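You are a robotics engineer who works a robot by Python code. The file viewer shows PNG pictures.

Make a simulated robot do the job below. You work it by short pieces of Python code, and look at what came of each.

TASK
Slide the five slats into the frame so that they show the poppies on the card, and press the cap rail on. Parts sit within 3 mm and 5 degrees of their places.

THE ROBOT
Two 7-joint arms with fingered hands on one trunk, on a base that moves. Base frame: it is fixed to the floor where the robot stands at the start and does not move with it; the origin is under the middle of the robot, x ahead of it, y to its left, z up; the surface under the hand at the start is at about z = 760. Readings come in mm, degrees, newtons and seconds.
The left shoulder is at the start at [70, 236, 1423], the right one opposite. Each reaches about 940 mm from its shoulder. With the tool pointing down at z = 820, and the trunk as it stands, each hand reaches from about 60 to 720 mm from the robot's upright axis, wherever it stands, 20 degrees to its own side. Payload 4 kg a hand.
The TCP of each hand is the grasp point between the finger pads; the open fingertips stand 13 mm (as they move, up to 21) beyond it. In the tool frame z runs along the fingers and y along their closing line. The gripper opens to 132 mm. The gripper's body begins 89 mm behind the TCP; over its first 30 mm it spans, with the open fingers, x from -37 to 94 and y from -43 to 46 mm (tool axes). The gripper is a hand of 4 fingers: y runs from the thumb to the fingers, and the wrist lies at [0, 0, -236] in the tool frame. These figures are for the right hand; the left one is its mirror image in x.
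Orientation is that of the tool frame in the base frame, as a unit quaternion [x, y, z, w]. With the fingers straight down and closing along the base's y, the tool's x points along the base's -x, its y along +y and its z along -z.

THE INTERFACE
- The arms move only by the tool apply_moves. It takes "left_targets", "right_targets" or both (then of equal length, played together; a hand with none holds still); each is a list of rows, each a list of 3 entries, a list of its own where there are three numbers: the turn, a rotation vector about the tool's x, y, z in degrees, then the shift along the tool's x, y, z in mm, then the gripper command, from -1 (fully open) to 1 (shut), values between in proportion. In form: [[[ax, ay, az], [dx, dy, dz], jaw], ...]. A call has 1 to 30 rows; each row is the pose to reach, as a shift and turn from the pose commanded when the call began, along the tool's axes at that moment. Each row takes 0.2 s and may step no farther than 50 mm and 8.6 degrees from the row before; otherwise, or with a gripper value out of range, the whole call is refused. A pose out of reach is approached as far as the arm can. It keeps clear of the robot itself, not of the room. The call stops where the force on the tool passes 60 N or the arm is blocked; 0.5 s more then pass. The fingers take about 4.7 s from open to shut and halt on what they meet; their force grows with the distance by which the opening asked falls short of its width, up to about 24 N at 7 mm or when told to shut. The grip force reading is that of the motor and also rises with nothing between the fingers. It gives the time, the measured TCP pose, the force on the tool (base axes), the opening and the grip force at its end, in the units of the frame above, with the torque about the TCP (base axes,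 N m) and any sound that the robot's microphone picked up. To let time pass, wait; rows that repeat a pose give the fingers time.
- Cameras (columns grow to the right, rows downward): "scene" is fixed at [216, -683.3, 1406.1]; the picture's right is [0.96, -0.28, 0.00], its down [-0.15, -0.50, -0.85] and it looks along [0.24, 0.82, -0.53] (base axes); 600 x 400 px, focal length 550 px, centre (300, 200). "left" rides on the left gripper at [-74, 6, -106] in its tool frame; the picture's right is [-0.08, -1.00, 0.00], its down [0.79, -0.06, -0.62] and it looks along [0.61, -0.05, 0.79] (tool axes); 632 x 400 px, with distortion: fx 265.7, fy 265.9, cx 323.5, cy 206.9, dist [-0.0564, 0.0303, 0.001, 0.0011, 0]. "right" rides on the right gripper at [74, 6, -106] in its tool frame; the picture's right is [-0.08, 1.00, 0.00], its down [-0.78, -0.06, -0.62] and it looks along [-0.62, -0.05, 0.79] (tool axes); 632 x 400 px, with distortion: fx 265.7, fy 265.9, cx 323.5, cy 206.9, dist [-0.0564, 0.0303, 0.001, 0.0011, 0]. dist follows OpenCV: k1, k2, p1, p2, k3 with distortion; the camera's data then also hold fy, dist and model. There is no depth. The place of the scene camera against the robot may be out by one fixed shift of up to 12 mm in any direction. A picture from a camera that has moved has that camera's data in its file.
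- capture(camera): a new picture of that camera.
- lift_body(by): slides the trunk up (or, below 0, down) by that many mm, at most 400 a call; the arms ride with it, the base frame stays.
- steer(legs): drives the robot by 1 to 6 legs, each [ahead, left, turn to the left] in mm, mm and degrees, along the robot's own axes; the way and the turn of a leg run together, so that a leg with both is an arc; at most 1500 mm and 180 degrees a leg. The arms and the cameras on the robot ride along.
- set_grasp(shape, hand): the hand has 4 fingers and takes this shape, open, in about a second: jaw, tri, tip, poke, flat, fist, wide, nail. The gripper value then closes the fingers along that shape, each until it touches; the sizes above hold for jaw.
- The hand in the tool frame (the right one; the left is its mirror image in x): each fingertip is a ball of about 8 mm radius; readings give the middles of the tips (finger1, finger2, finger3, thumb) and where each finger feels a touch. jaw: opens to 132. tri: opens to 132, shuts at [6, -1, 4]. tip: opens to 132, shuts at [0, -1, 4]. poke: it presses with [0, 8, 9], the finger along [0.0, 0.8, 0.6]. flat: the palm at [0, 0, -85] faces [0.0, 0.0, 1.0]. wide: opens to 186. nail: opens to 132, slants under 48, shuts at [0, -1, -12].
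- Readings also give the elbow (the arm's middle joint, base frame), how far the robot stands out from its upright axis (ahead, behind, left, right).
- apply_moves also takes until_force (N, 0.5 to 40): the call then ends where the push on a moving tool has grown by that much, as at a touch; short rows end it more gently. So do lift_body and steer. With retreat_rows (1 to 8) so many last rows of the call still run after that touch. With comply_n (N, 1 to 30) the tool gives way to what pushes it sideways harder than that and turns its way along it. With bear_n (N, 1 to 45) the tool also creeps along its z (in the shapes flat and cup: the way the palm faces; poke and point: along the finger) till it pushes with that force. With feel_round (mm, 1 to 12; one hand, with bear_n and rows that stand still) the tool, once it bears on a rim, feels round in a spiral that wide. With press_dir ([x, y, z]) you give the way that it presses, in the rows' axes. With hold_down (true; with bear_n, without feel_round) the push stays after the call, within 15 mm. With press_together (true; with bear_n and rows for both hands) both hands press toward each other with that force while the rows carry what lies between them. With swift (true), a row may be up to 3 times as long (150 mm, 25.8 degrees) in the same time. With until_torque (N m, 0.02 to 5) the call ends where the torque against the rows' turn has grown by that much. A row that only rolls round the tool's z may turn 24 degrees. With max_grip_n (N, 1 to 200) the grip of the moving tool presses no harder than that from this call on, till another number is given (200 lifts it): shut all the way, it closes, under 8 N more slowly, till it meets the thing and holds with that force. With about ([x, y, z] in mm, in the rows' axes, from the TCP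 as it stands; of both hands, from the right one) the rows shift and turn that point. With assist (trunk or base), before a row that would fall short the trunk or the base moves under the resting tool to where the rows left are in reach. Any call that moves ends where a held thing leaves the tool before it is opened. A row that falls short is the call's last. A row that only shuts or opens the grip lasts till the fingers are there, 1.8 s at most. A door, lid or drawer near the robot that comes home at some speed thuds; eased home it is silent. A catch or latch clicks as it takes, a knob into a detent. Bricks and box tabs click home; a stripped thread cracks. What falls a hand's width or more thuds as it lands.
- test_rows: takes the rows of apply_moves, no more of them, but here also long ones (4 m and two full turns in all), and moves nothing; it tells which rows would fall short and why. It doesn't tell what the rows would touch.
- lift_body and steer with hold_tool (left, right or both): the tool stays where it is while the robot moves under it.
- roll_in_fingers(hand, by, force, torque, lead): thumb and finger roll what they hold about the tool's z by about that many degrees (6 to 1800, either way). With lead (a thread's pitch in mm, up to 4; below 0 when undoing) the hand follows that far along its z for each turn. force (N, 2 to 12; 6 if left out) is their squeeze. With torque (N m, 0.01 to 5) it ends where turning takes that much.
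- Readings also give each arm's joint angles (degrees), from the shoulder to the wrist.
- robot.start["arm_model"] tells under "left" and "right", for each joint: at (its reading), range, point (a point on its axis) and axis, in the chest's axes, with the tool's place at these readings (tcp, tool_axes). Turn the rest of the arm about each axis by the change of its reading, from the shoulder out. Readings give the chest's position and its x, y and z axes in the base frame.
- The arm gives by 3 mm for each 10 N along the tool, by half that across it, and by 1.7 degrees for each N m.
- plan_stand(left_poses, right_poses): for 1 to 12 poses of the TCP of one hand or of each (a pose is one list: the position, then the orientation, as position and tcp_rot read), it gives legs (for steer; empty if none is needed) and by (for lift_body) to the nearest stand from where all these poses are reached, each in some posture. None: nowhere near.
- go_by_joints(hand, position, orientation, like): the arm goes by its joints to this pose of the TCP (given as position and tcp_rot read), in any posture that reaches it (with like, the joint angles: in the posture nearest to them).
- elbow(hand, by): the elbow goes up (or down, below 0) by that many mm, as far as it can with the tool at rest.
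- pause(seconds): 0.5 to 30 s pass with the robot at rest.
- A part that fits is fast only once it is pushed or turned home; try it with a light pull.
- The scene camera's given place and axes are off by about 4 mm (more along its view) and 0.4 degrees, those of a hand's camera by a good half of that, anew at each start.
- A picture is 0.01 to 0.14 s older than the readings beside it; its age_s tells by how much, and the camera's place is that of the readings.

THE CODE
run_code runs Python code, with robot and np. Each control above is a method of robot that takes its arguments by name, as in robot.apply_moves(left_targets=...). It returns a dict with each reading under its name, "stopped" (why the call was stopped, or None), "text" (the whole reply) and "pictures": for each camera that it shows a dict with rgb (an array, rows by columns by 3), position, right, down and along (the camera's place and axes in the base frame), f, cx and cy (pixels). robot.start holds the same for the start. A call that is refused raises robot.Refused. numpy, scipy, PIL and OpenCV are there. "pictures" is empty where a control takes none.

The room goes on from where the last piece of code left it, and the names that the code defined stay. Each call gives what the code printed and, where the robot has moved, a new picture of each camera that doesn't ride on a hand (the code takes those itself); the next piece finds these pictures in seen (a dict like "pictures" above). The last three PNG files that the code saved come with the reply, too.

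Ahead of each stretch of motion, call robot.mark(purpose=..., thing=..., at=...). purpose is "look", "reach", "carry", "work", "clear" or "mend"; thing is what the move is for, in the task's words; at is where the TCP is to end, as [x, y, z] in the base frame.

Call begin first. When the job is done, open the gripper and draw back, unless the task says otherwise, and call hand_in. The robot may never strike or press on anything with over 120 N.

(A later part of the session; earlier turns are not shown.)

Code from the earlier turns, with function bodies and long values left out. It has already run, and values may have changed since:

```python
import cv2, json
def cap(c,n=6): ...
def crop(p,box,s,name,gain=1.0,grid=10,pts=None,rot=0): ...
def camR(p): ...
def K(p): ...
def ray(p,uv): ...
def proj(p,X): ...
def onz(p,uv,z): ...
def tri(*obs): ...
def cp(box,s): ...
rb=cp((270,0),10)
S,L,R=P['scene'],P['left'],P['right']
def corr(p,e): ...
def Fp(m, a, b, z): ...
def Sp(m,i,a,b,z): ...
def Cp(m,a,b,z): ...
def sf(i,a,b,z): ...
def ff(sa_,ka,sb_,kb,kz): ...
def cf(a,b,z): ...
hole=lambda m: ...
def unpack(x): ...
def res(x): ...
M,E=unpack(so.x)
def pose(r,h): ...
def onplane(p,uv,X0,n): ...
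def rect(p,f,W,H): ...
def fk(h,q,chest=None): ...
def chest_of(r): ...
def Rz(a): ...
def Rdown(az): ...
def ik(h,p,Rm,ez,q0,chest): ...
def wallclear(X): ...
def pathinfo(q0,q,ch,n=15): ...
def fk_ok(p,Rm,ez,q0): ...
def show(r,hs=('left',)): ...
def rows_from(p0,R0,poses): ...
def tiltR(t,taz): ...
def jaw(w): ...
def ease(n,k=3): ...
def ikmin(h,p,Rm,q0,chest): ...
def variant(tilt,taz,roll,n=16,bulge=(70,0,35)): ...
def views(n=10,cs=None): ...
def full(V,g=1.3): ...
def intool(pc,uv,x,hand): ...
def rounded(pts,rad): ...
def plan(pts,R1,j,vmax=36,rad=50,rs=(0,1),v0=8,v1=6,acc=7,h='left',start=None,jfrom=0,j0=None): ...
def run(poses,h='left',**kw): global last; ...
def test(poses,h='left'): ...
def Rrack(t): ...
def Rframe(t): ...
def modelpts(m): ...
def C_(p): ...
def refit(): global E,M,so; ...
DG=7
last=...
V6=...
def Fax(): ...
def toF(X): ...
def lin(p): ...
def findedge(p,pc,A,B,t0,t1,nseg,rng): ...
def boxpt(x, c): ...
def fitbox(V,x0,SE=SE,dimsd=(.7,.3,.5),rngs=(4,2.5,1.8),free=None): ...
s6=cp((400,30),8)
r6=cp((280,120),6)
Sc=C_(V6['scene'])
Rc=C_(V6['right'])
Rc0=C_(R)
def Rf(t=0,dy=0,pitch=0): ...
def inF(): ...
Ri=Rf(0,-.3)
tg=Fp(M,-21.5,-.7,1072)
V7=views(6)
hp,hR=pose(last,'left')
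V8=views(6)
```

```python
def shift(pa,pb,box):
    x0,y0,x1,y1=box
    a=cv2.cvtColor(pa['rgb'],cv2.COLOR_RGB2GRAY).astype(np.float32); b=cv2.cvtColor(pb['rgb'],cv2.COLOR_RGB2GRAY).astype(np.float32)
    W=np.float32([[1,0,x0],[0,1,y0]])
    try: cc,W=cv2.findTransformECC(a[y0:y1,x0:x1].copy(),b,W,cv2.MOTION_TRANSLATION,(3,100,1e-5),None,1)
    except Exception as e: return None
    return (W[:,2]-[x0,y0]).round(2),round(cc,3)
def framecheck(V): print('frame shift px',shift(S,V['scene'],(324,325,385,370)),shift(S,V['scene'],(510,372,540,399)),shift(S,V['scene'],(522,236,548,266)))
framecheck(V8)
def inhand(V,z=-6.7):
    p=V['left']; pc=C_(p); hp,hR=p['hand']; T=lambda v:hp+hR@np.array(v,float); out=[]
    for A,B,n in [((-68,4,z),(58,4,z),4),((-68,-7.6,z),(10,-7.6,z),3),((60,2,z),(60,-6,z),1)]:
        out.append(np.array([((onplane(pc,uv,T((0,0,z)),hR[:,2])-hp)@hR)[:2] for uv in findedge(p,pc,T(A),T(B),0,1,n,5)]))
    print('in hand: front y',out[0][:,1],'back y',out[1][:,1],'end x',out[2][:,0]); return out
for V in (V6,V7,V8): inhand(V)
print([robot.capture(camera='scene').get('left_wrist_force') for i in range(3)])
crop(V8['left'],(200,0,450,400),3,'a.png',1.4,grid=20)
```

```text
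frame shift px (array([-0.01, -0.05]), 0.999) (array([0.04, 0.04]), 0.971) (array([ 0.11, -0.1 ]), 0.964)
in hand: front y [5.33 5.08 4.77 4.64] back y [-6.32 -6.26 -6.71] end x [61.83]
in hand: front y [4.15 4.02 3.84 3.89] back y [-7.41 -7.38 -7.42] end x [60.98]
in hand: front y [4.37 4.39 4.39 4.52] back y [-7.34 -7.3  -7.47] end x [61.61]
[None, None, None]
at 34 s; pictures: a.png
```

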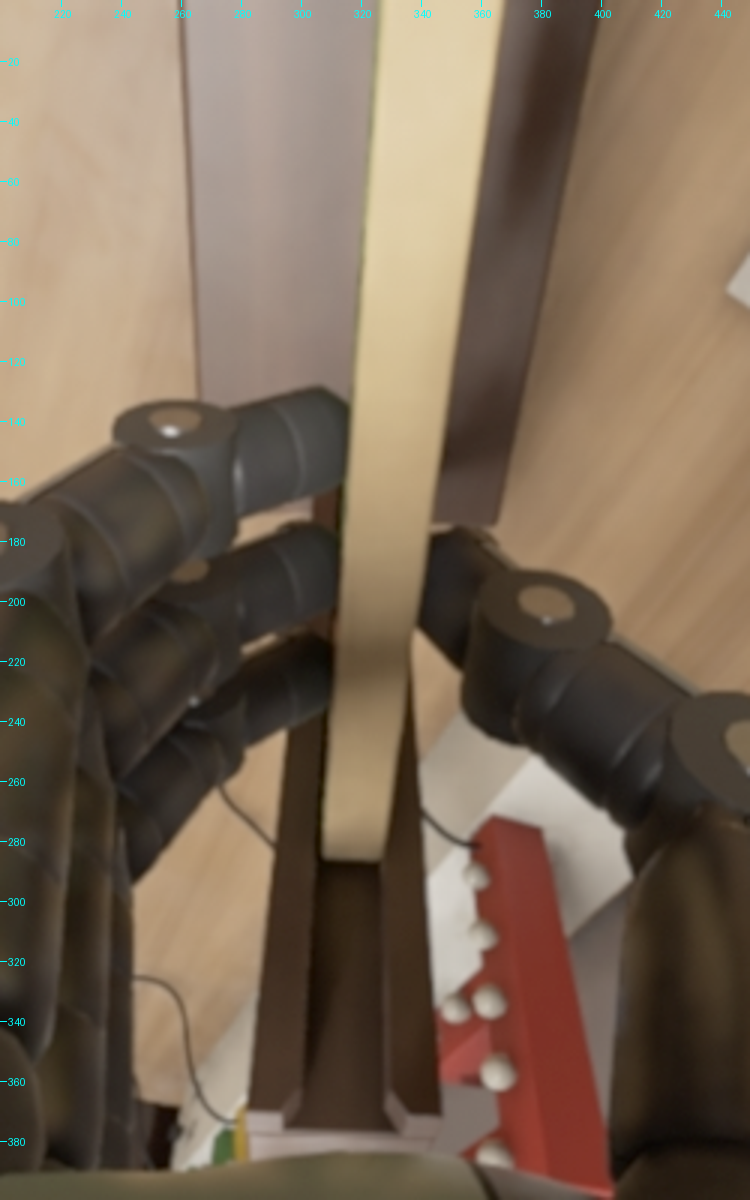

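```python
run(plan([Fp(M,-21.2,-1.5,975),Fp(M,-21.2,-1.5,910)],Rf(0,0),1,vmax=12,v0=6,v1=8,rad=5,rs=(0,.3)),until_force=5); inF()
V9=views(6); framecheck(V9); inhand(V9)
crop(V9['scene'],(340,60,600,400),3.5,'a.png',1.4); crop(V9['left'],(200,0,450,400),3,'b.png',1.4,grid=20)
```

```text
t 37.6 stopped None
left [ 547.6 -237.3  909.3] az 300.77 z [0.0027, 0.0008, -1.0] F [0.7, -3.8, 1.7] M [0.02, -0.02, 0.0] w 8.3 g 12.0
   q [86.2, 6.8, -123.3, 83.0, -55.8, -0.3, 18.1] elbow [462.5, -15.4, 1383.3] tips [[-23.2, 10.2, 4.6], [-0.1, 10.9, 5.3], [22.2, 9.6, 5.0], [0.0, -15.2, 3.3]]
    {'left_touch': [[-22.9, 3.7, 5.1], [0.4, 4.4, 4.8], [23.0, 4.2, 5.3], [-0.6, -7.6, 3.4]], "left joints allow a turn about the tool's z of": [200.0, -170.0]}
TCP [-20.59  -0.6  909.3 ] box [ -73.8    -0.91 1026.34] cam [  73.5    -6.93 1030.21] touch [[-22.9, 3.7, 5.1], [0.4, 4.4, 4.8], [23.0, 4.2, 5.3], [-0.6, -7.6, 3.4]] None
frame shift px (array([-0.06, -0.07]), 0.999) (array([-0.  , -0.02]), 0.981) (array([-0.  , -0.07]), 0.996)
in hand: front y [4.6  4.54 4.52 4.55] back y [-7.07 -7.05 -7.1 ] end x [61.69]
at 38 s; pictures: scene, a.png, b.png
```

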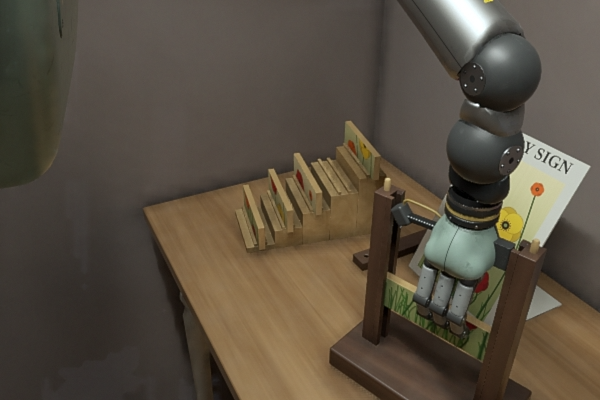

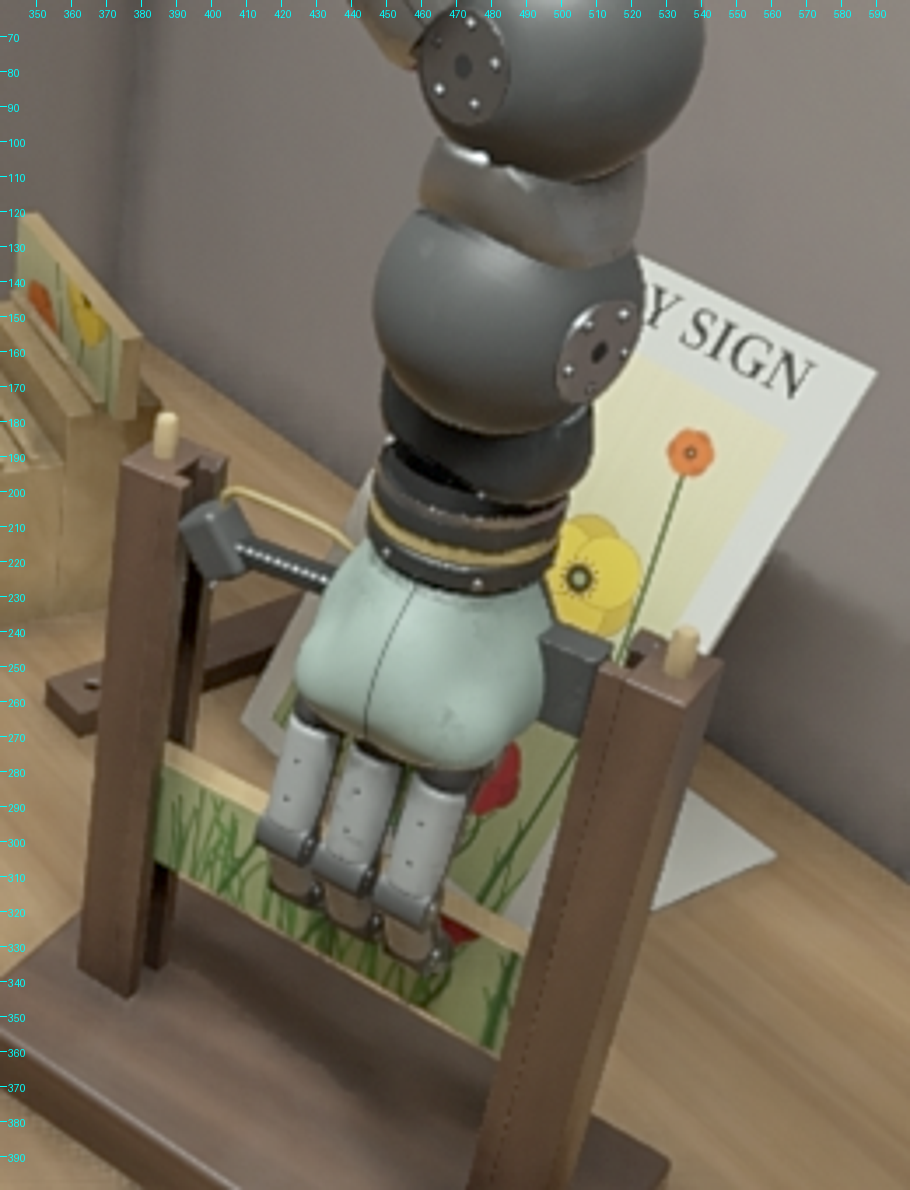

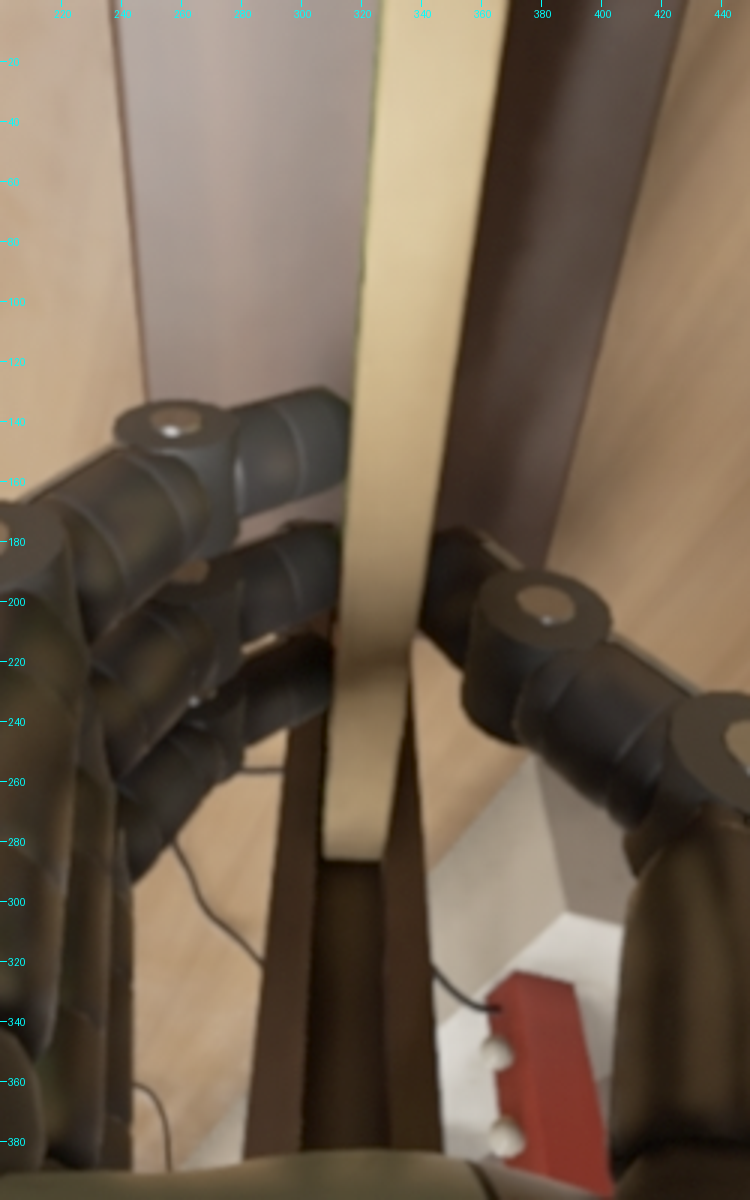

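```python
run(plan([Fp(M,-22.4,-1.8,899),Fp(M,-22.6,-1.9,834.5)],Rf(0,0),1,vmax=10,v0=5,v1=1.5,acc=1.5,rad=5,rs=(0,.3)),until_force=5); inF()
V10=views(6); framecheck(V10); inhand(V10)
crop(V10['scene'],(320,60,600,400),3.5,'a.png',1.4); crop(V10['left'],(200,0,450,400),3,'b.png',1.4,grid=20)
```

```text
t 41.6 stopped stopped in row 12 (left hand): the force on the tool changed by as much as was asked; the commanded pose now lies on the row's line, as far along as the tool got
left [ 548.  -238.8  837.9] az 300.51 z [-0.0045, 0.0002, -1.0] F [-0.6, -0.1, 1.7] M [-0.01, -0.04, 0.01] w 7.8 g 12.3
   q [76.9, 3.4, -124.7, 71.1, -52.4, -1.9, 11.7] elbow [448.1, -35.2, 1327.1] tips [[-23.2, 10.2, 4.6], [0.1, 9.9, 6.1], [22.2, 9.6, 5.0], [0.0, -15.2, 3.3]]
    {'left_touch': [[-22.5, 3.6, 4.5], [-0.1, 3.7, 6.1], [22.9, 3.9, 4.7], [-0.1, -7.8, 2.9]], "left joints allow a turn about the tool's z of": [200.0, -320.0], 'stopped in row 12 (left hand)': "the force on the tool changed by as much as was asked; the commanded pose now lies on the row's line, as far along as the tool got"}
TCP [-22.08  -1.02 837.9 ] box [-75.67  -0.82 954.77] cam [ 71.64  -6.16 959.15] touch [[-22.5, 3.6, 4.5], [-0.1, 3.7, 6.1], [22.9, 3.9, 4.7], [-0.1, -7.8, 2.9]] None
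frame shift px (array([-0.2 , -0.03]), 0.976) (array([-0.03, -0.12]), 0.977) (array([-0.02, -0.05]), 0.993)
in hand: front y [5.14 5.14 5.11 5.32] back y [-6.56 -6.5  -6.37] end x [60.74]
at 42 s; pictures: scene, a.png, b.png
```

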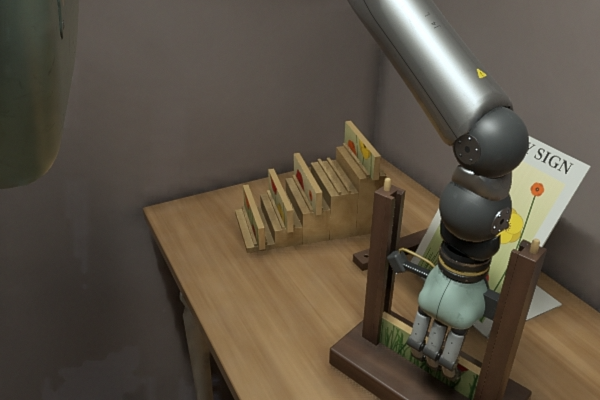

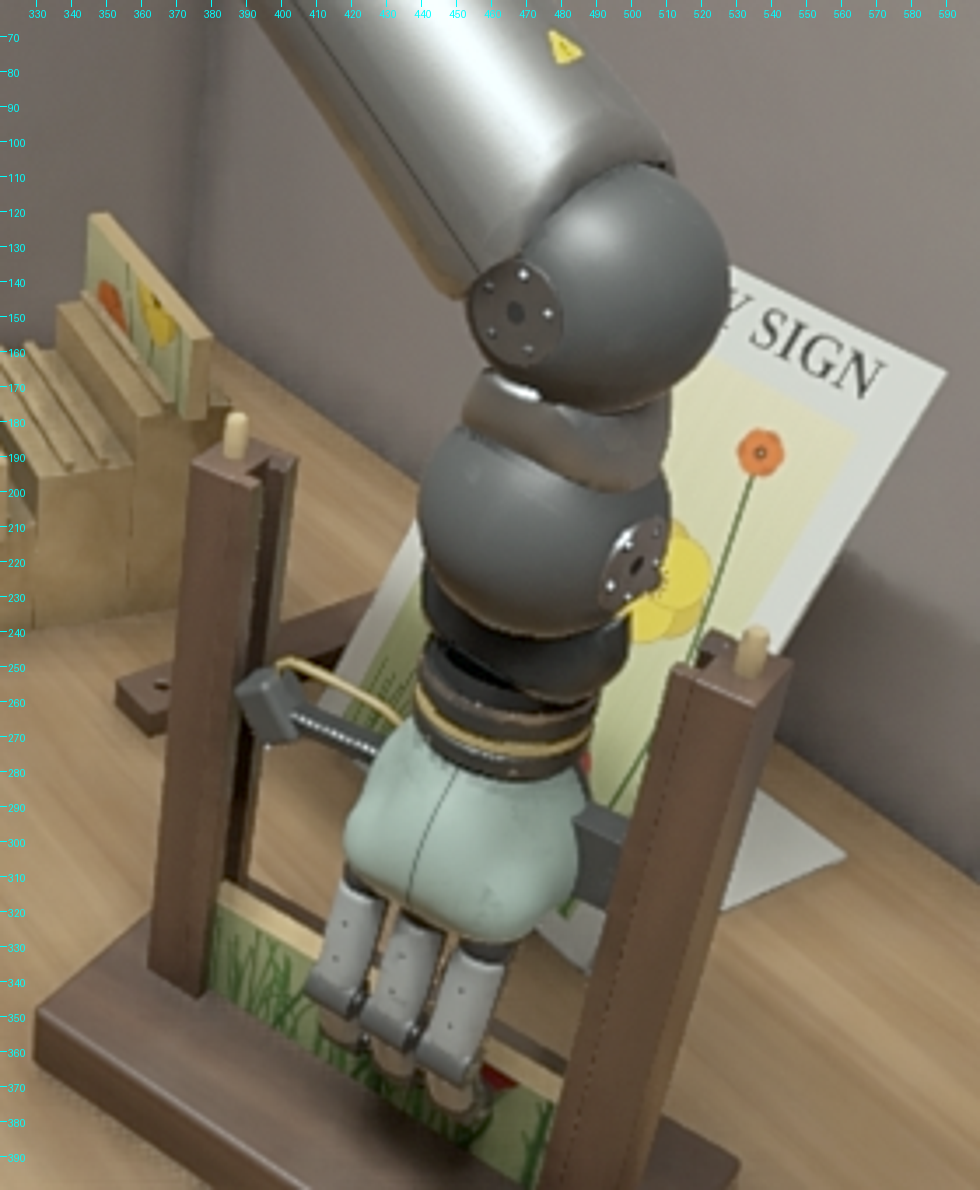

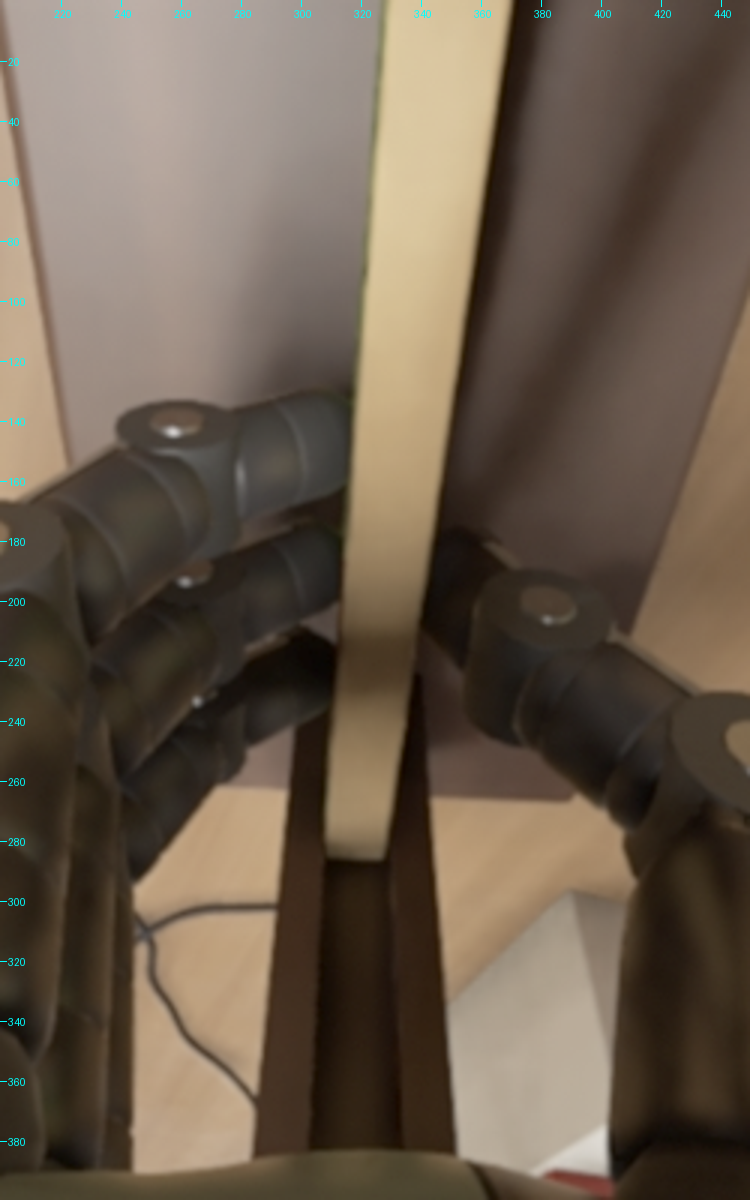

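```python
OFF=21; JO=jaw(28)
def release():
    global last
    last=robot.apply_moves(left_targets=[[[0,0,0],[0,0,0],JO]]); print('open',last['left_gripper_width'],last.get('left_mean force'),last.get('sound'),last['stopped'])
def leave_to(i,name):
    a,b,z=toF(pose(last,'left')[0]); hov=Sp(M,i,-OFF,-4,26)
    zc=max(z+70,hov[2]+45,935)
    pts=[Fp(M,-21,b,z+48),Fp(M,-21,100,max(z+55,915)),Fp(M,110,100,zc),np.r_[hov[:2],zc],hov]
    PL=plan(pts,Rrack(10),JO,rad=[22,45,80,55],rs=(.3,.9),v0=7,vmax=40)
    if not test(PL): return False
    robot.mark(purpose='reach',thing=name,at=hov.tolist()); run(PL); return not last['stopped']
def inS(i):
    hp,hR=pose(last,'left'); t=np.radians(M['sa']); d=hp-Sp(M,i,0,0,0); print('TCP vs slat a,b,z',np.array([d@[np.cos(t),np.sin(t),0],d@[np.sin(t),-np.cos(t),0],d[2]]))
robot.mark(purpose='clear',thing='bottom slat (grass)',at=last['left_position'])
release()
leave_to(0,'second slat'); inS(0)
V11=views(6); framecheck(V11)
crop(V11['left'],(0,0,632,400),2,'a.png',1.3,grid=50,pts=proj(C_(V11['left']),modelpts(M)[:30]))
crop(V11['scene'],(320,270,540,400),5,'b.png',1.3,pts=proj(C_(S),[Fp(M,a,-6,M['zb']+z) for a in(-60,0,60) for z in(0,49.3)]))
```

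```text
open 27.2 [-0.07, 0.31, 0.25] None None
22 every row is in reach
t 48.6 stopped None
left [383.1 205.5 845.9] az 268.76 z [0.1718, -0.0075, -0.9851] F [-0.2, 0.6, -0.4] M [0.01, 0.02, -0.01] w 27.1 g 0.0
   q [67.7, 81.9, -122.4, 105.8, -26.8, -18.2, -77.2] elbow [177.5, 309.3, 1377.8] tips [[-23.5, 22.4, 4.7], [-0.8, 21.2, 6.3], [23.1, 22.0, 5.5], [-0.5, -24.5, 4.3]]
    {"left joints allow a turn about the tool's z of": [90.0, -250.0]}
TCP vs slat a,b,z [-20.9   -3.06  25.23]
frame shift px (array([-0.14,  0.04]), 0.976) (array([0.12, 0.08]), 0.983) (array([-0.1 , -0.06]), 0.997)
at 49 s; pictures: scene, a.png, b.png
```

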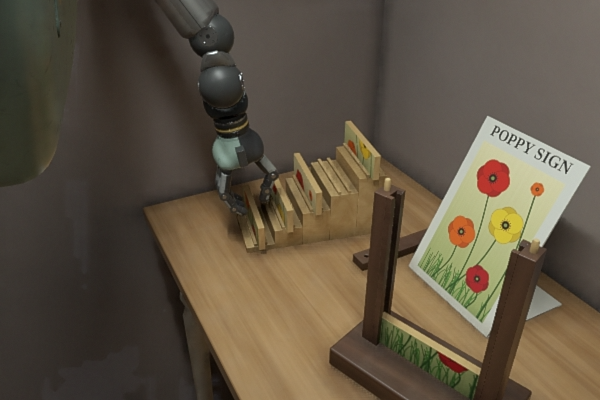

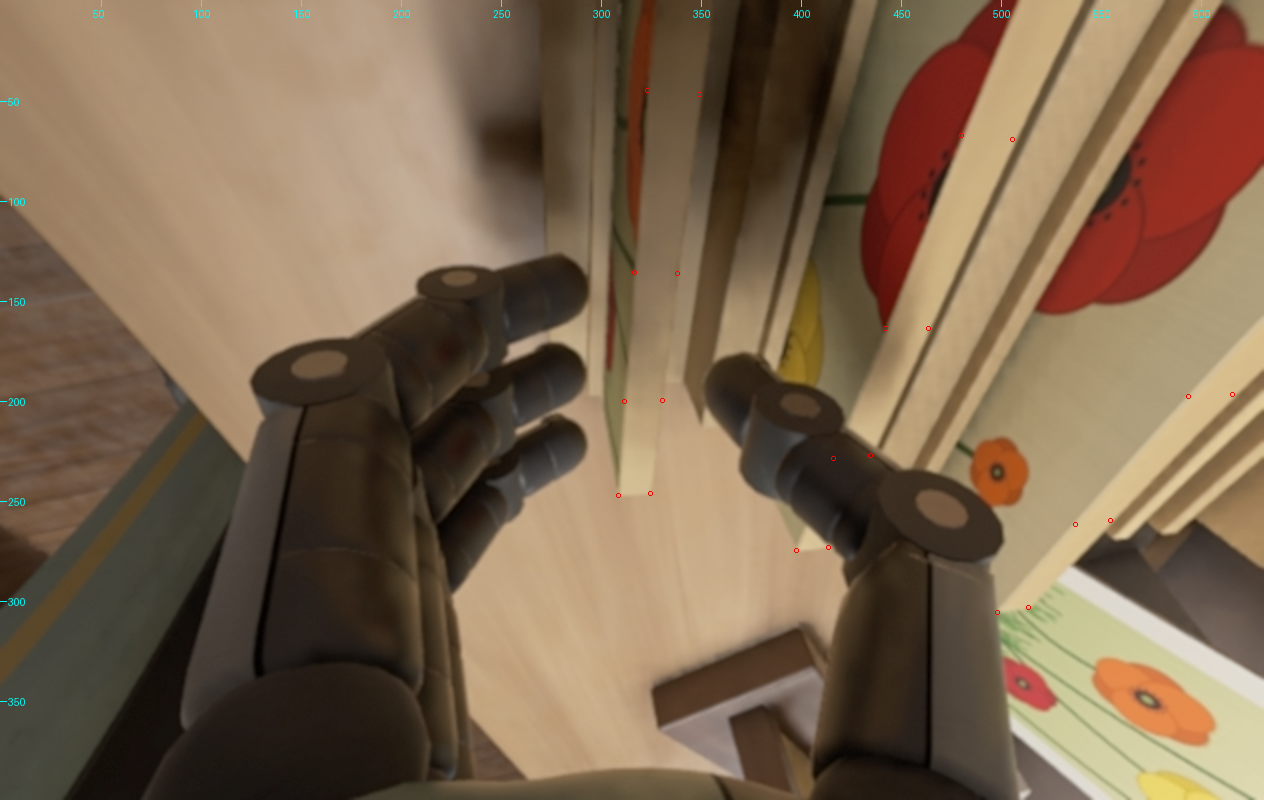

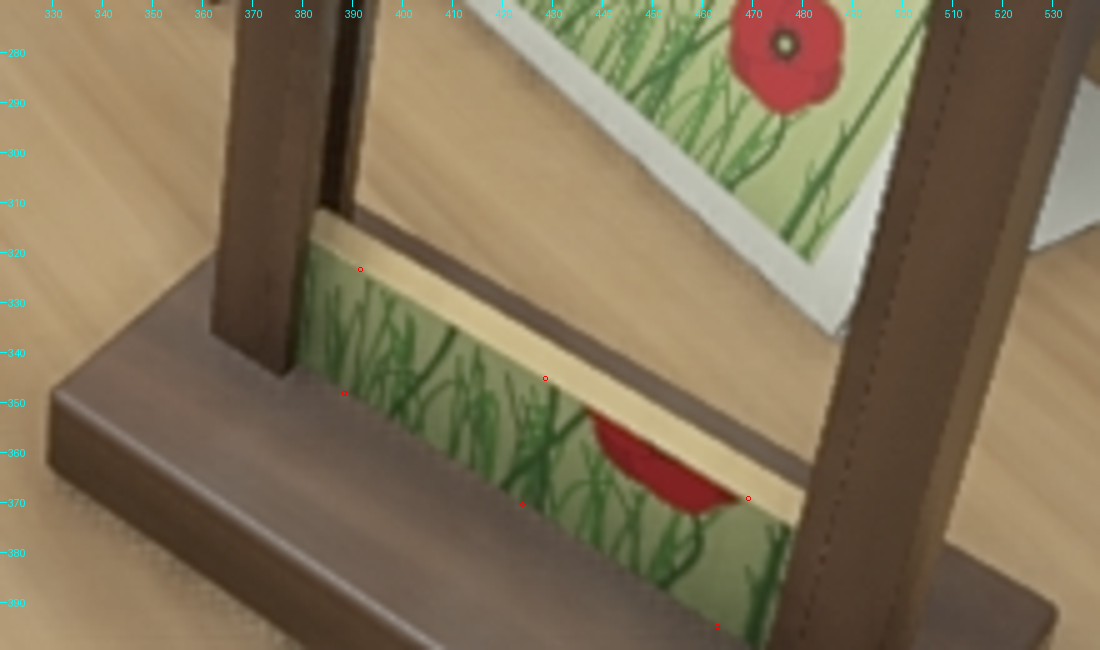

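```python
def pick(i,name,tilt=10):
    global last
    g=Sp(M,i,-OFF,-2.6,-DG+.3)
    robot.mark(purpose='reach',thing=name,at=g.tolist())
    run(plan([Sp(M,i,-OFF,-2.6,12),g],Rrack(tilt),JO,vmax=10,rad=8,rs=(0,.5)),until_force=5); inS(i)
    if last['stopped']: return False
    last=robot.apply_moves(left_targets=[[[0,0,0],[0,0,0],1]],max_grip_n=12); show(last)
    return 6<last['left_gripper_width']<13
def carry(name,mid):
    p0,_=pose(last,'left'); hv=Fp(M,-OFF+.8,-2.2,1099)
    PL=plan([np.r_[p0[:2]+[-10,0],max(p0[2]+110,1010)],np.array(mid,float),hv+[0,0,32],hv],Rf(0,-.15),1,rad=[70,100,30],rs=(.12,.88),v0=6,vmax=38)
    if not test(PL): return False
    robot.mark(purpose='carry',thing=name,at=hv.tolist()); run(PL); inF(); return not last['stopped']
def measure():
    V=views(8); hp,hR=pose(last,'left'); t=toF(hp); framecheck(V); inhand(V)
    x,ob,fun=fitbox(V,[t[0]+OFF,t[1]+1,hp[2]-18,0,0,0,164.2,11.6,49.3],dimsd=(.3,.2,.3))
    print('slat - TCP',x[:3]-t)
    crop(V['scene'],(365,135,555,270),6,'a.png',1.3,pts=[uv for c,e,uv in ob if c=='scene'])
    crop(V['right'],(305,130,370,240),7,'b.png',1.3,pts=[uv for c,e,uv in ob if c=='right'],rot=180)
    return V,x
if pick(0,'second slat') and carry('second slat',[510,20,1132]): V12,x12=measure()
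```

```text
t 50.3 stopped None
left [382.1 206.9 814.9] az 268.31 z [0.1746, -0.0026, -0.9846] F [0.3, -0.3, -1.2] M [0.02, -0.01, 0.0] w 27.1 g 0.1
   q [63.5, 77.2, -123.4, 100.8, -21.4, -17.8, -77.4] elbow [198.2, 303.0, 1363.9] tips [[-23.5, 22.4, 4.7], [-0.8, 21.2, 6.3], [23.1, 22.0, 5.5], [-0.5, -24.5, 4.3]]
    {"left joints allow a turn about the tool's z of": [100.0, -250.0]}
TCP vs slat a,b,z [-19.53  -4.09  -5.77]
t 52.0 stopped None
left [381.7 207.  815. ] az 268.22 z [0.1747, -0.0027, -0.9846] F [-0.3, 0.5, 0.9] M [-0.05, 0.02, -0.05] w 7.3 g 12.2
   q [63.5, 77.2, -123.4, 100.8, -21.4, -17.8, -77.4] elbow [198.2, 303.0, 1363.9] tips [[-23.7, 11.8, 5.2], [-0.5, 11.3, 6.6], [23.4, 11.0, 4.8], [-0.3, -13.8, 4.4]]
    {'left_mean force': [-0.07, 0.17, 0.15], 'left_touch': [[-22.8, 5.1, 5.7], [0.3, 5.0, 6.0], [22.7, 5.3, 5.4], [0.4, -7.3, 3.0]], 'right_mean force': [-0.02, -0.09, 0.12], "left joints allow a turn about the tool's z of": [100.0, -250.0]}
24 every row is in reach
t 57.9 stopped None
left [ 546.4 -239.7 1100.4] az 300.51 z [-0.002, -0.0035, -1.0] F [1.2, -0.2, 0.2] M [-0.02, 0.01, -0.02] w 6.1 g 12.1
   q [107.5, 12.1, -114.6, 98.9, -66.6, 13.6, 26.6] elbow [449.0, 14.7, 1515.5] tips [[-23.7, 11.8, 5.2], [-0.5, 11.3, 6.6], [23.0, 11.0, 6.2], [-0.3, -13.8, 4.4]]
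    {'left_touch': [[-23.0, 6.4, 5.5], [-0.1, 5.1, 6.0], [22.8, 4.1, 5.9], [0.3, -7.0, 3.8]], "left joints allow a turn about the tool's z of": [210.0, -150.0]}
TCP [ -22.04   -2.85 1100.4 ] box [ -75.1    -2.68 1217.5 ] cam [  72.23   -8.02 1221.23] touch [[-23.0, 6.4, 5.5], [-0.1, 5.1, 6.0], [22.8, 4.1, 5.9], [0.3, -7.0, 3.8]] None
frame shift px (array([-0.19,  0.  ]), 0.976) (array([ 0.03, -0.  ]), 0.979) (array([0.26, 0.03]), 0.921)
in hand: front y [5.73 5.44 4.97 4.47] back y [-5.96 -6.41] end x [62.74]
fit a -2.54 b -2.92 z 1081.51 lean 0.16 pitch 0.36 yaw -0.10 L 165.0 T 11.6 H 49.0 rms 1.36 n 45
slat - TCP [ 19.5   -0.07 -18.89]
at 58 s; pictures: scene, a.png, b.png
```

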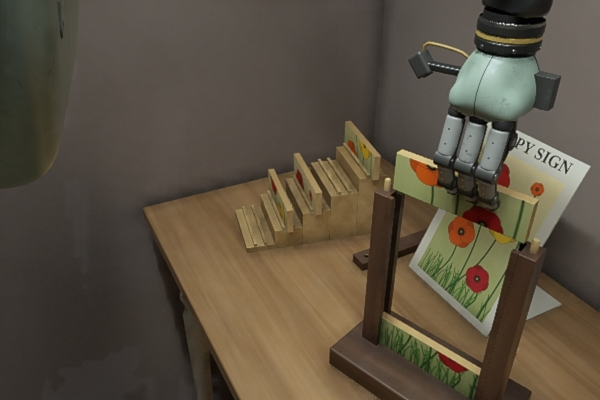

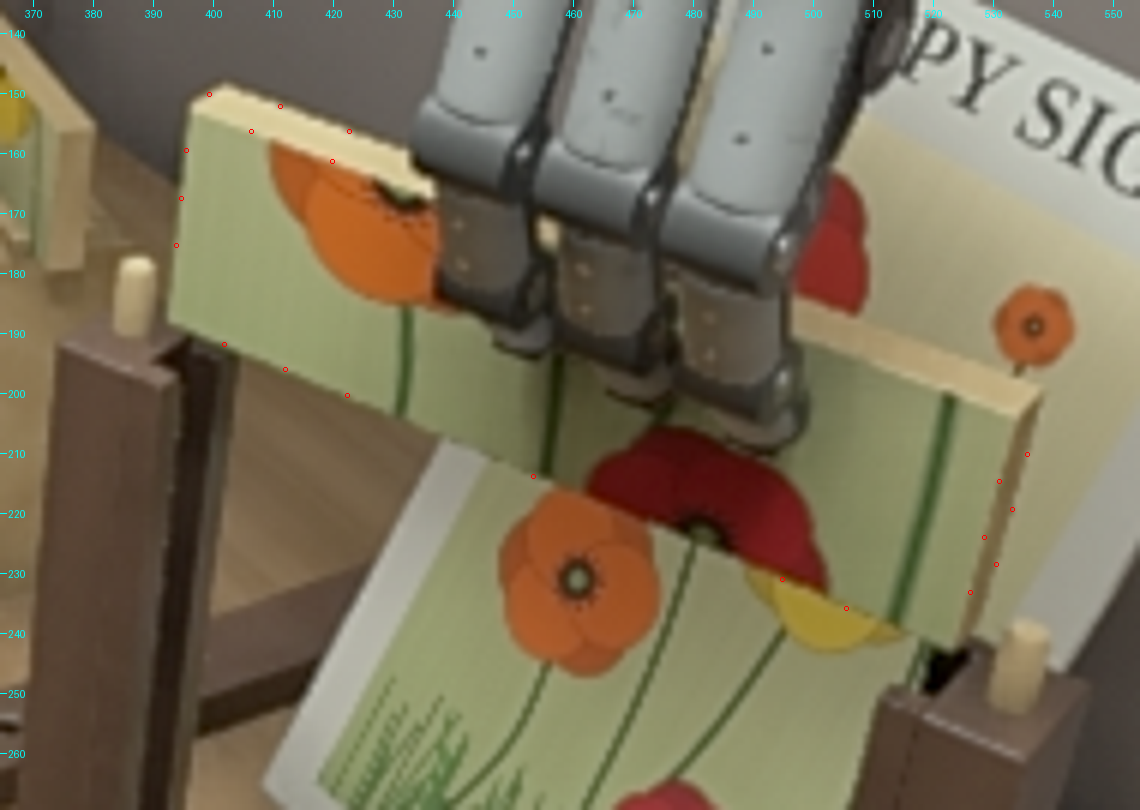

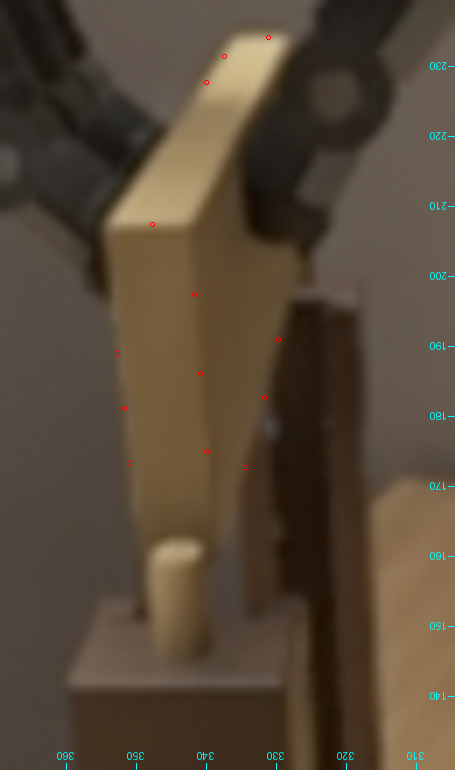

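```python
def enter(name,a,b,Rm,zseat):
    robot.mark(purpose='carry',thing=name,at=Fp(M,a,b,zseat).tolist())
    z=pose(last,'left')[0][2]
    run(plan([Fp(M,a,b,z-5),Fp(M,a,b,1062)],Rm,1,vmax=5,v0=3,v1=5,rad=3,rs=(0,.2)),until_force=5); inF()
    return not last['stopped']
enter('second slat',-20.1,-.6,Rf(0,-.2),888)
V=views(4,['scene','left']); framecheck(V); inhand(V); crop(V['left'],(200,0,450,400),3,'b.png',1.4,grid=20)
```

```text
t 60.0 stopped None
left [ 549.6 -235.9 1060.2] az 300.51 z [0.0002, 0.0045, -1.0] F [-2.6, -1.8, 0.9] M [-0.05, 0.01, -0.06] w 6.0 g 12.6
   q [103.5, 11.2, -116.9, 96.7, -64.6, 10.2, 25.2] elbow [453.6, 10.0, 1493.2] tips [[-22.9, 11.7, 5.2], [-0.5, 11.3, 6.6], [23.0, 11.0, 6.2], [-0.3, -13.8, 4.4]]
    {'left_touch': [[-22.9, 4.9, 4.3], [0.1, 4.6, 6.3], [22.4, 4.9, 6.1], [-0.2, -7.3, 4.3]], "left joints allow a turn about the tool's z of": [210.0, -150.0]}
TCP [ -20.41    1.84 1060.2 ] box [ -74.14    1.31 1177.  ] cam [  73.17   -4.05 1181.53] touch [[-22.9, 4.9, 4.3], [0.1, 4.6, 6.3], [22.4, 4.9, 6.1], [-0.2, -7.3, 4.3]] None
frame shift px (array([-0.19, -0.06]), 0.974) (array([ 0.11, -0.04]), 0.97) (array([ 0.29, -0.19]), 0.932)
in hand: front y [5.14 4.85 3.38 6.79] back y [-7.48 -6.15] end x [62.99]
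at 60 s; pictures: scene, b.png
```

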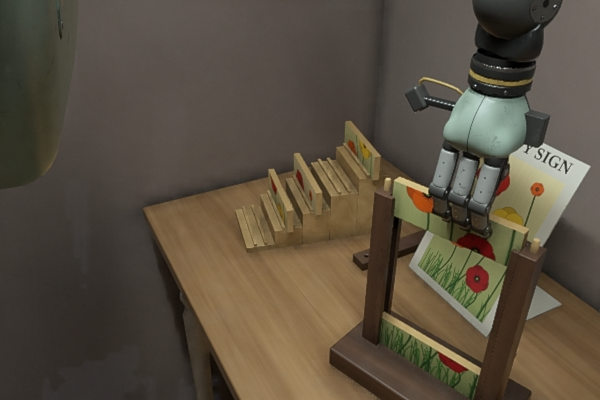

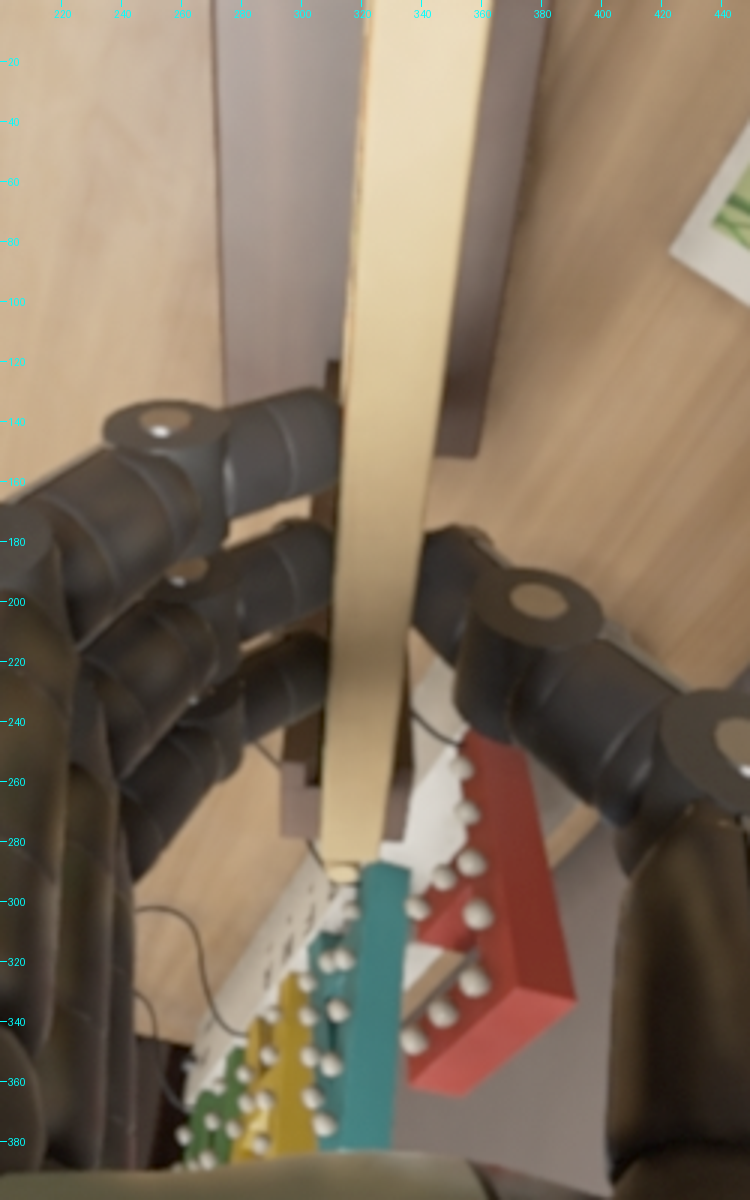

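```python
def lower(a,b,zseat,drift=(-.9,-.9),Rm=None,uf=6):
    p0,R0=pose(last,'left'); z=p0[2]; k=(z-zseat)/175
    run(plan([Fp(M,a,b,z-min(8,(z-zseat)/3)),Fp(M,a+drift[0]*k,b+drift[1]*k,zseat-3.5)],R0 if Rm is None else Rm,1,vmax=12,v0=5,v1=1.5,acc=1.5,rad=4,rs=(0,.3)),until_force=uf); inF()
lower(-20.2,-1.0,887.5)
V=views(4,['scene','left']); framecheck(V); inhand(V); crop(V['left'],(200,0,450,400),3,'b.png',1.4,grid=20); crop(V['scene'],(320,160,560,400),4,'a.png',1.3)
```

```text
t 67.8 stopped stopped in row 20 (left hand): the force on the tool changed by as much as was asked; the commanded pose now lies on the row's line, as far along as the tool got
left [ 547.1 -239.1  889.4] az 300.77 z [0.0012, 0.0062, -1.0] F [1.5, 0.3, 0.5] M [0.02, -0.03, -0.11] w 5.8 g 12.3
   q [85.4, 4.3, -127.0, 80.3, -52.7, 1.0, 18.9] elbow [459.2, -28.3, 1374.2] tips [[-23.6, 10.9, 4.4], [-0.1, 9.9, 6.0], [23.0, 11.0, 6.2], [-0.3, -13.8, 4.4]]
    {'left_touch': [[-22.8, 5.1, 4.6], [0.0, 5.3, 5.6], [23.2, 4.9, 6.4], [0.1, -6.9, 4.0]], "left joints allow a turn about the tool's z of": [200.0, -170.0], 'stopped in row 20 (left hand)': "the force on the tool changed by as much as was asked; the commanded pose now lies on the row's line, as far along as the tool got"}
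TCP [-21.88  -1.95 889.4 ] box [ -75.73   -2.44 1006.15] cam [  71.55   -8.47 1010.81] touch [[-22.8, 5.1, 4.6], [0.0, 5.3, 5.6], [23.2, 4.9, 6.4], [0.1, -6.9, 4.0]] None
frame shift px (array([-0.21, -0.02]), 0.975) (array([-0.01, -0.01]), 0.987) (array([-0.02, -0.05]), 0.995)
in hand: front y [3.53 5.78 5.81 5.98] back y [-9.27 -5.41] end x [60.97]
at 68 s; pictures: scene, b.png, a.png
```

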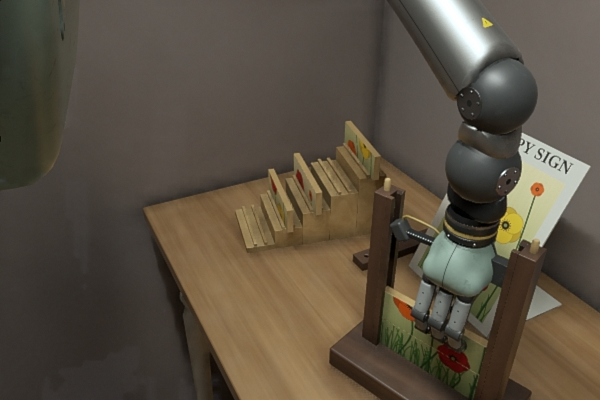

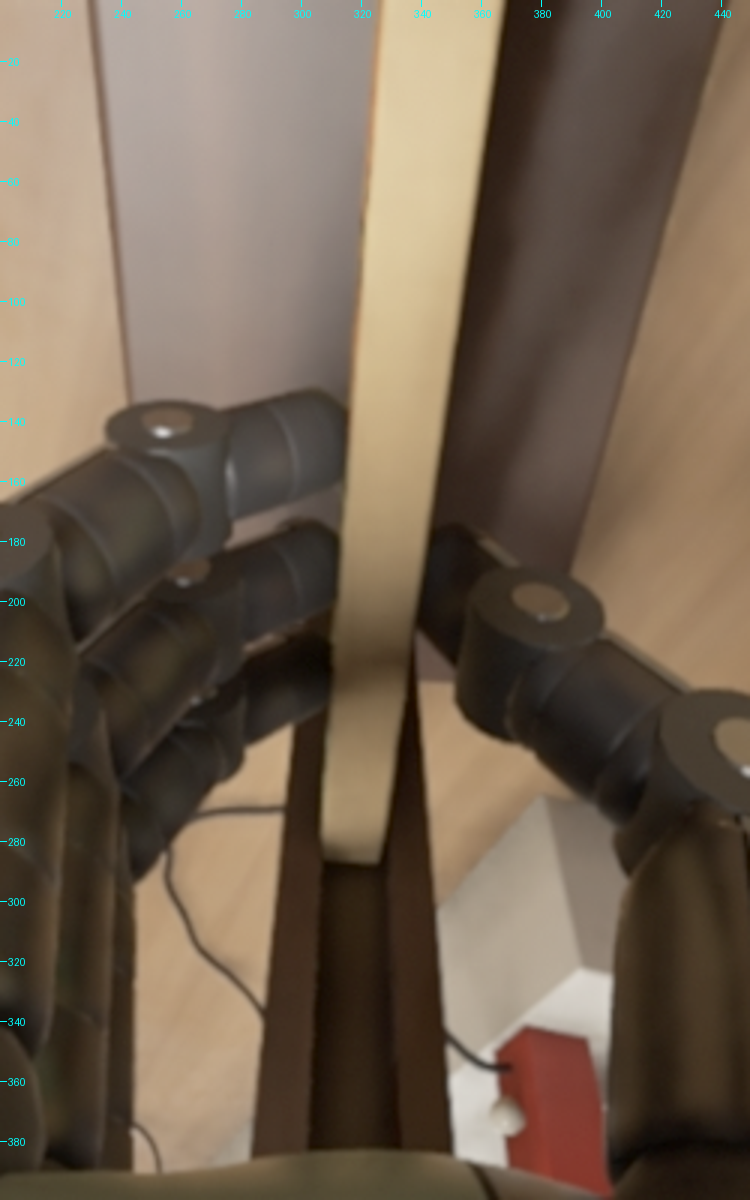

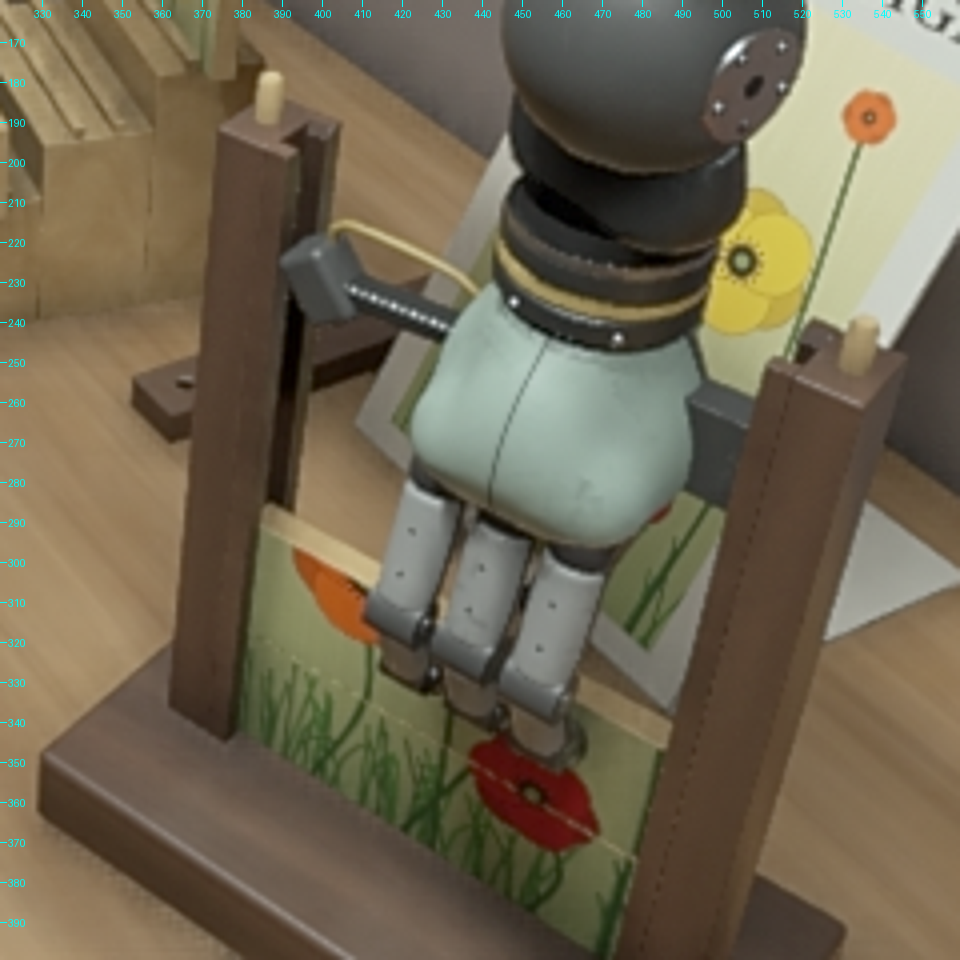

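```python
def leave_to(i,name,tilt=10,pts=None,rad=[22,45,80,55],rs=(.3,.9)):
    a,b,z=toF(pose(last,'left')[0]); hov=Sp(M,i,-OFF,-2.6,26)
    zc=max(z+70,hov[2]+45,935)
    if pts is None: pts=[Fp(M,-21,b,z+48),Fp(M,-21,100,max(z+55,915)),Fp(M,110,100,zc)]
    pts=pts+[np.r_[hov[:2],max(hov[2]+45,950)],hov]
    PL=plan(pts,Rrack(tilt),JO,rad=rad,rs=rs,v0=7,vmax=40)
    if not test(PL): return False
    robot.mark(purpose='reach',thing=name,at=hov.tolist()); run(PL); inS(i); return not last['stopped']
def pick(i,name,tilt=10,b=-2.6):
    global last
    g=Sp(M,i,-OFF-.3,b,-DG)
    robot.mark(purpose='reach',thing=name,at=g.tolist())
    run(plan([Sp(M,i,-OFF-.3,b,12),g],pose(last,'left')[1],JO,vmax=10,rad=8,rs=(0,.5)),until_force=5); inS(i)
    if last['stopped']: return False
    last=robot.apply_moves(left_targets=[[[0,0,0],[0,0,0],1]],max_grip_n=12); show(last)
    return 5<last['left_gripper_width']<13
robot.mark(purpose='clear',thing='second slat',at=last['left_position'])
release()
if leave_to(4,'middle slat',tilt=1) and pick(4,'middle slat',b=-1.3) and carry('middle slat',[575,20,1132]): V13,x13=measure()
```

```text
open 28.0 [0.29, 0.26, 0.64] None None
20 every row is in reach
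t 74.4 stopped None
left [606.2 199.7 967.1] az 268.05 z [0.0169, -0.0031, -0.9999] F [-0.4, -0.5, 0.4] M [0.0, -0.01, 0.01] w 27.8 g 0.1
   q [92.4, 53.1, -123.1, 73.6, -59.0, 9.4, -68.8] elbow [341.3, 231.4, 1414.1] tips [[-23.5, 21.2, 5.8], [-0.2, 22.8, 4.6], [23.0, 21.6, 5.3], [0.0, -24.5, 3.5]]
    {"left joints allow a turn about the tool's z of": [110.0, -260.0]}
TCP vs slat a,b,z [-21.26   0.34  26.42]
t 76.2 stopped None
left [603.5 200.4 934.4] az 268.05 z [0.0155, -0.0045, -0.9999] F [0.7, -0.1, 0.0] M [0.0, 0.01, 0.0] w 27.8 g 0.2
   q [88.1, 51.7, -123.1, 70.9, -55.5, 9.2, -69.1] elbow [349.4, 223.1, 1399.4] tips [[-23.5, 21.2, 5.8], [-0.2, 22.8, 4.6], [23.0, 21.6, 5.3], [0.0, -24.5, 3.5]]
    {"left joints allow a turn about the tool's z of": [110.0, -260.0]}
TCP vs slat a,b,z [-20.62  -2.37  -6.28]
t 77.8 stopped None
left [603.3 200.5 934.4] az 268.22 z [0.0169, -0.0031, -0.9999] F [0.3, -0.3, -0.5] M [0.04, -0.02, 0.0] w 6.7 g 12.1
   q [88.1, 51.7, -123.1, 70.9, -55.5, 9.1, -69.1] elbow [349.4, 223.1, 1399.4] tips [[-22.6, 10.0, 5.6], [0.2, 10.3, 4.2], [23.6, 9.8, 4.9], [-0.1, -13.5, 3.7]]
    {'left_mean force': [-0.07, -0.34, 0.14], 'left_touch': [[-22.9, 4.1, 4.5], [-0.1, 4.0, 5.2], [23.2, 4.0, 4.8], [-0.6, -7.8, 3.9]], 'right_mean force': [-0.16, -0.06, -0.17], "left joints allow a turn about the tool's z of": [110.0, -260.0]}
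20 every row is in reach
t 82.8 stopped None
left [ 545.8 -238.8 1096.6] az 300.82 z [-0.0037, -0.0025, -1.0] F [0.4, 1.1, -0.6] M [0.0, -0.06, -0.02] w 6.7 g 12.2
   q [106.2, 12.7, -113.2, 98.9, -68.2, 12.5, 26.2] elbow [448.2, 17.2, 1505.8] tips [[-22.6, 10.0, 5.6], [0.2, 10.3, 4.2], [23.6, 9.8, 4.9], [-0.1, -13.5, 3.7]]
    {'left_touch': [[-23.6, 4.3, 5.1], [0.2, 3.8, 4.4], [23.0, 4.4, 5.2], [0.2, -8.2, 4.4]], "left joints allow a turn about the tool's z of": [210.0, -150.0]}
TCP [ -20.96   -2.91 1096.6 ] box [ -74.23   -2.33 1213.61] cam [  73.07   -8.47 1217.6 ] touch [[-23.6, 4.3, 5.1], [0.2, 3.8, 4.4], [23.0, 4.4, 5.2], [0.2, -8.2, 4.4]] None
frame shift px (array([-0.2,  0. ]), 0.976) (array([0.06, 0.01]), 0.975) (array([0.22, 0.02]), 0.934)
in hand: front y [5.01 4.91 4.78 4.75] back y [-6.73 -6.67 -6.77] end x [65.09]
fit a -0.51 b -1.13 z 1078.95 lean -3.14 pitch -0.42 yaw 0.29 L 165.0 T 11.6 H 48.9 rms 1.17 n 45
slat - TCP [ 20.45   1.78 -17.65]
at 83 s; pictures: scene, a.png, b.png
```

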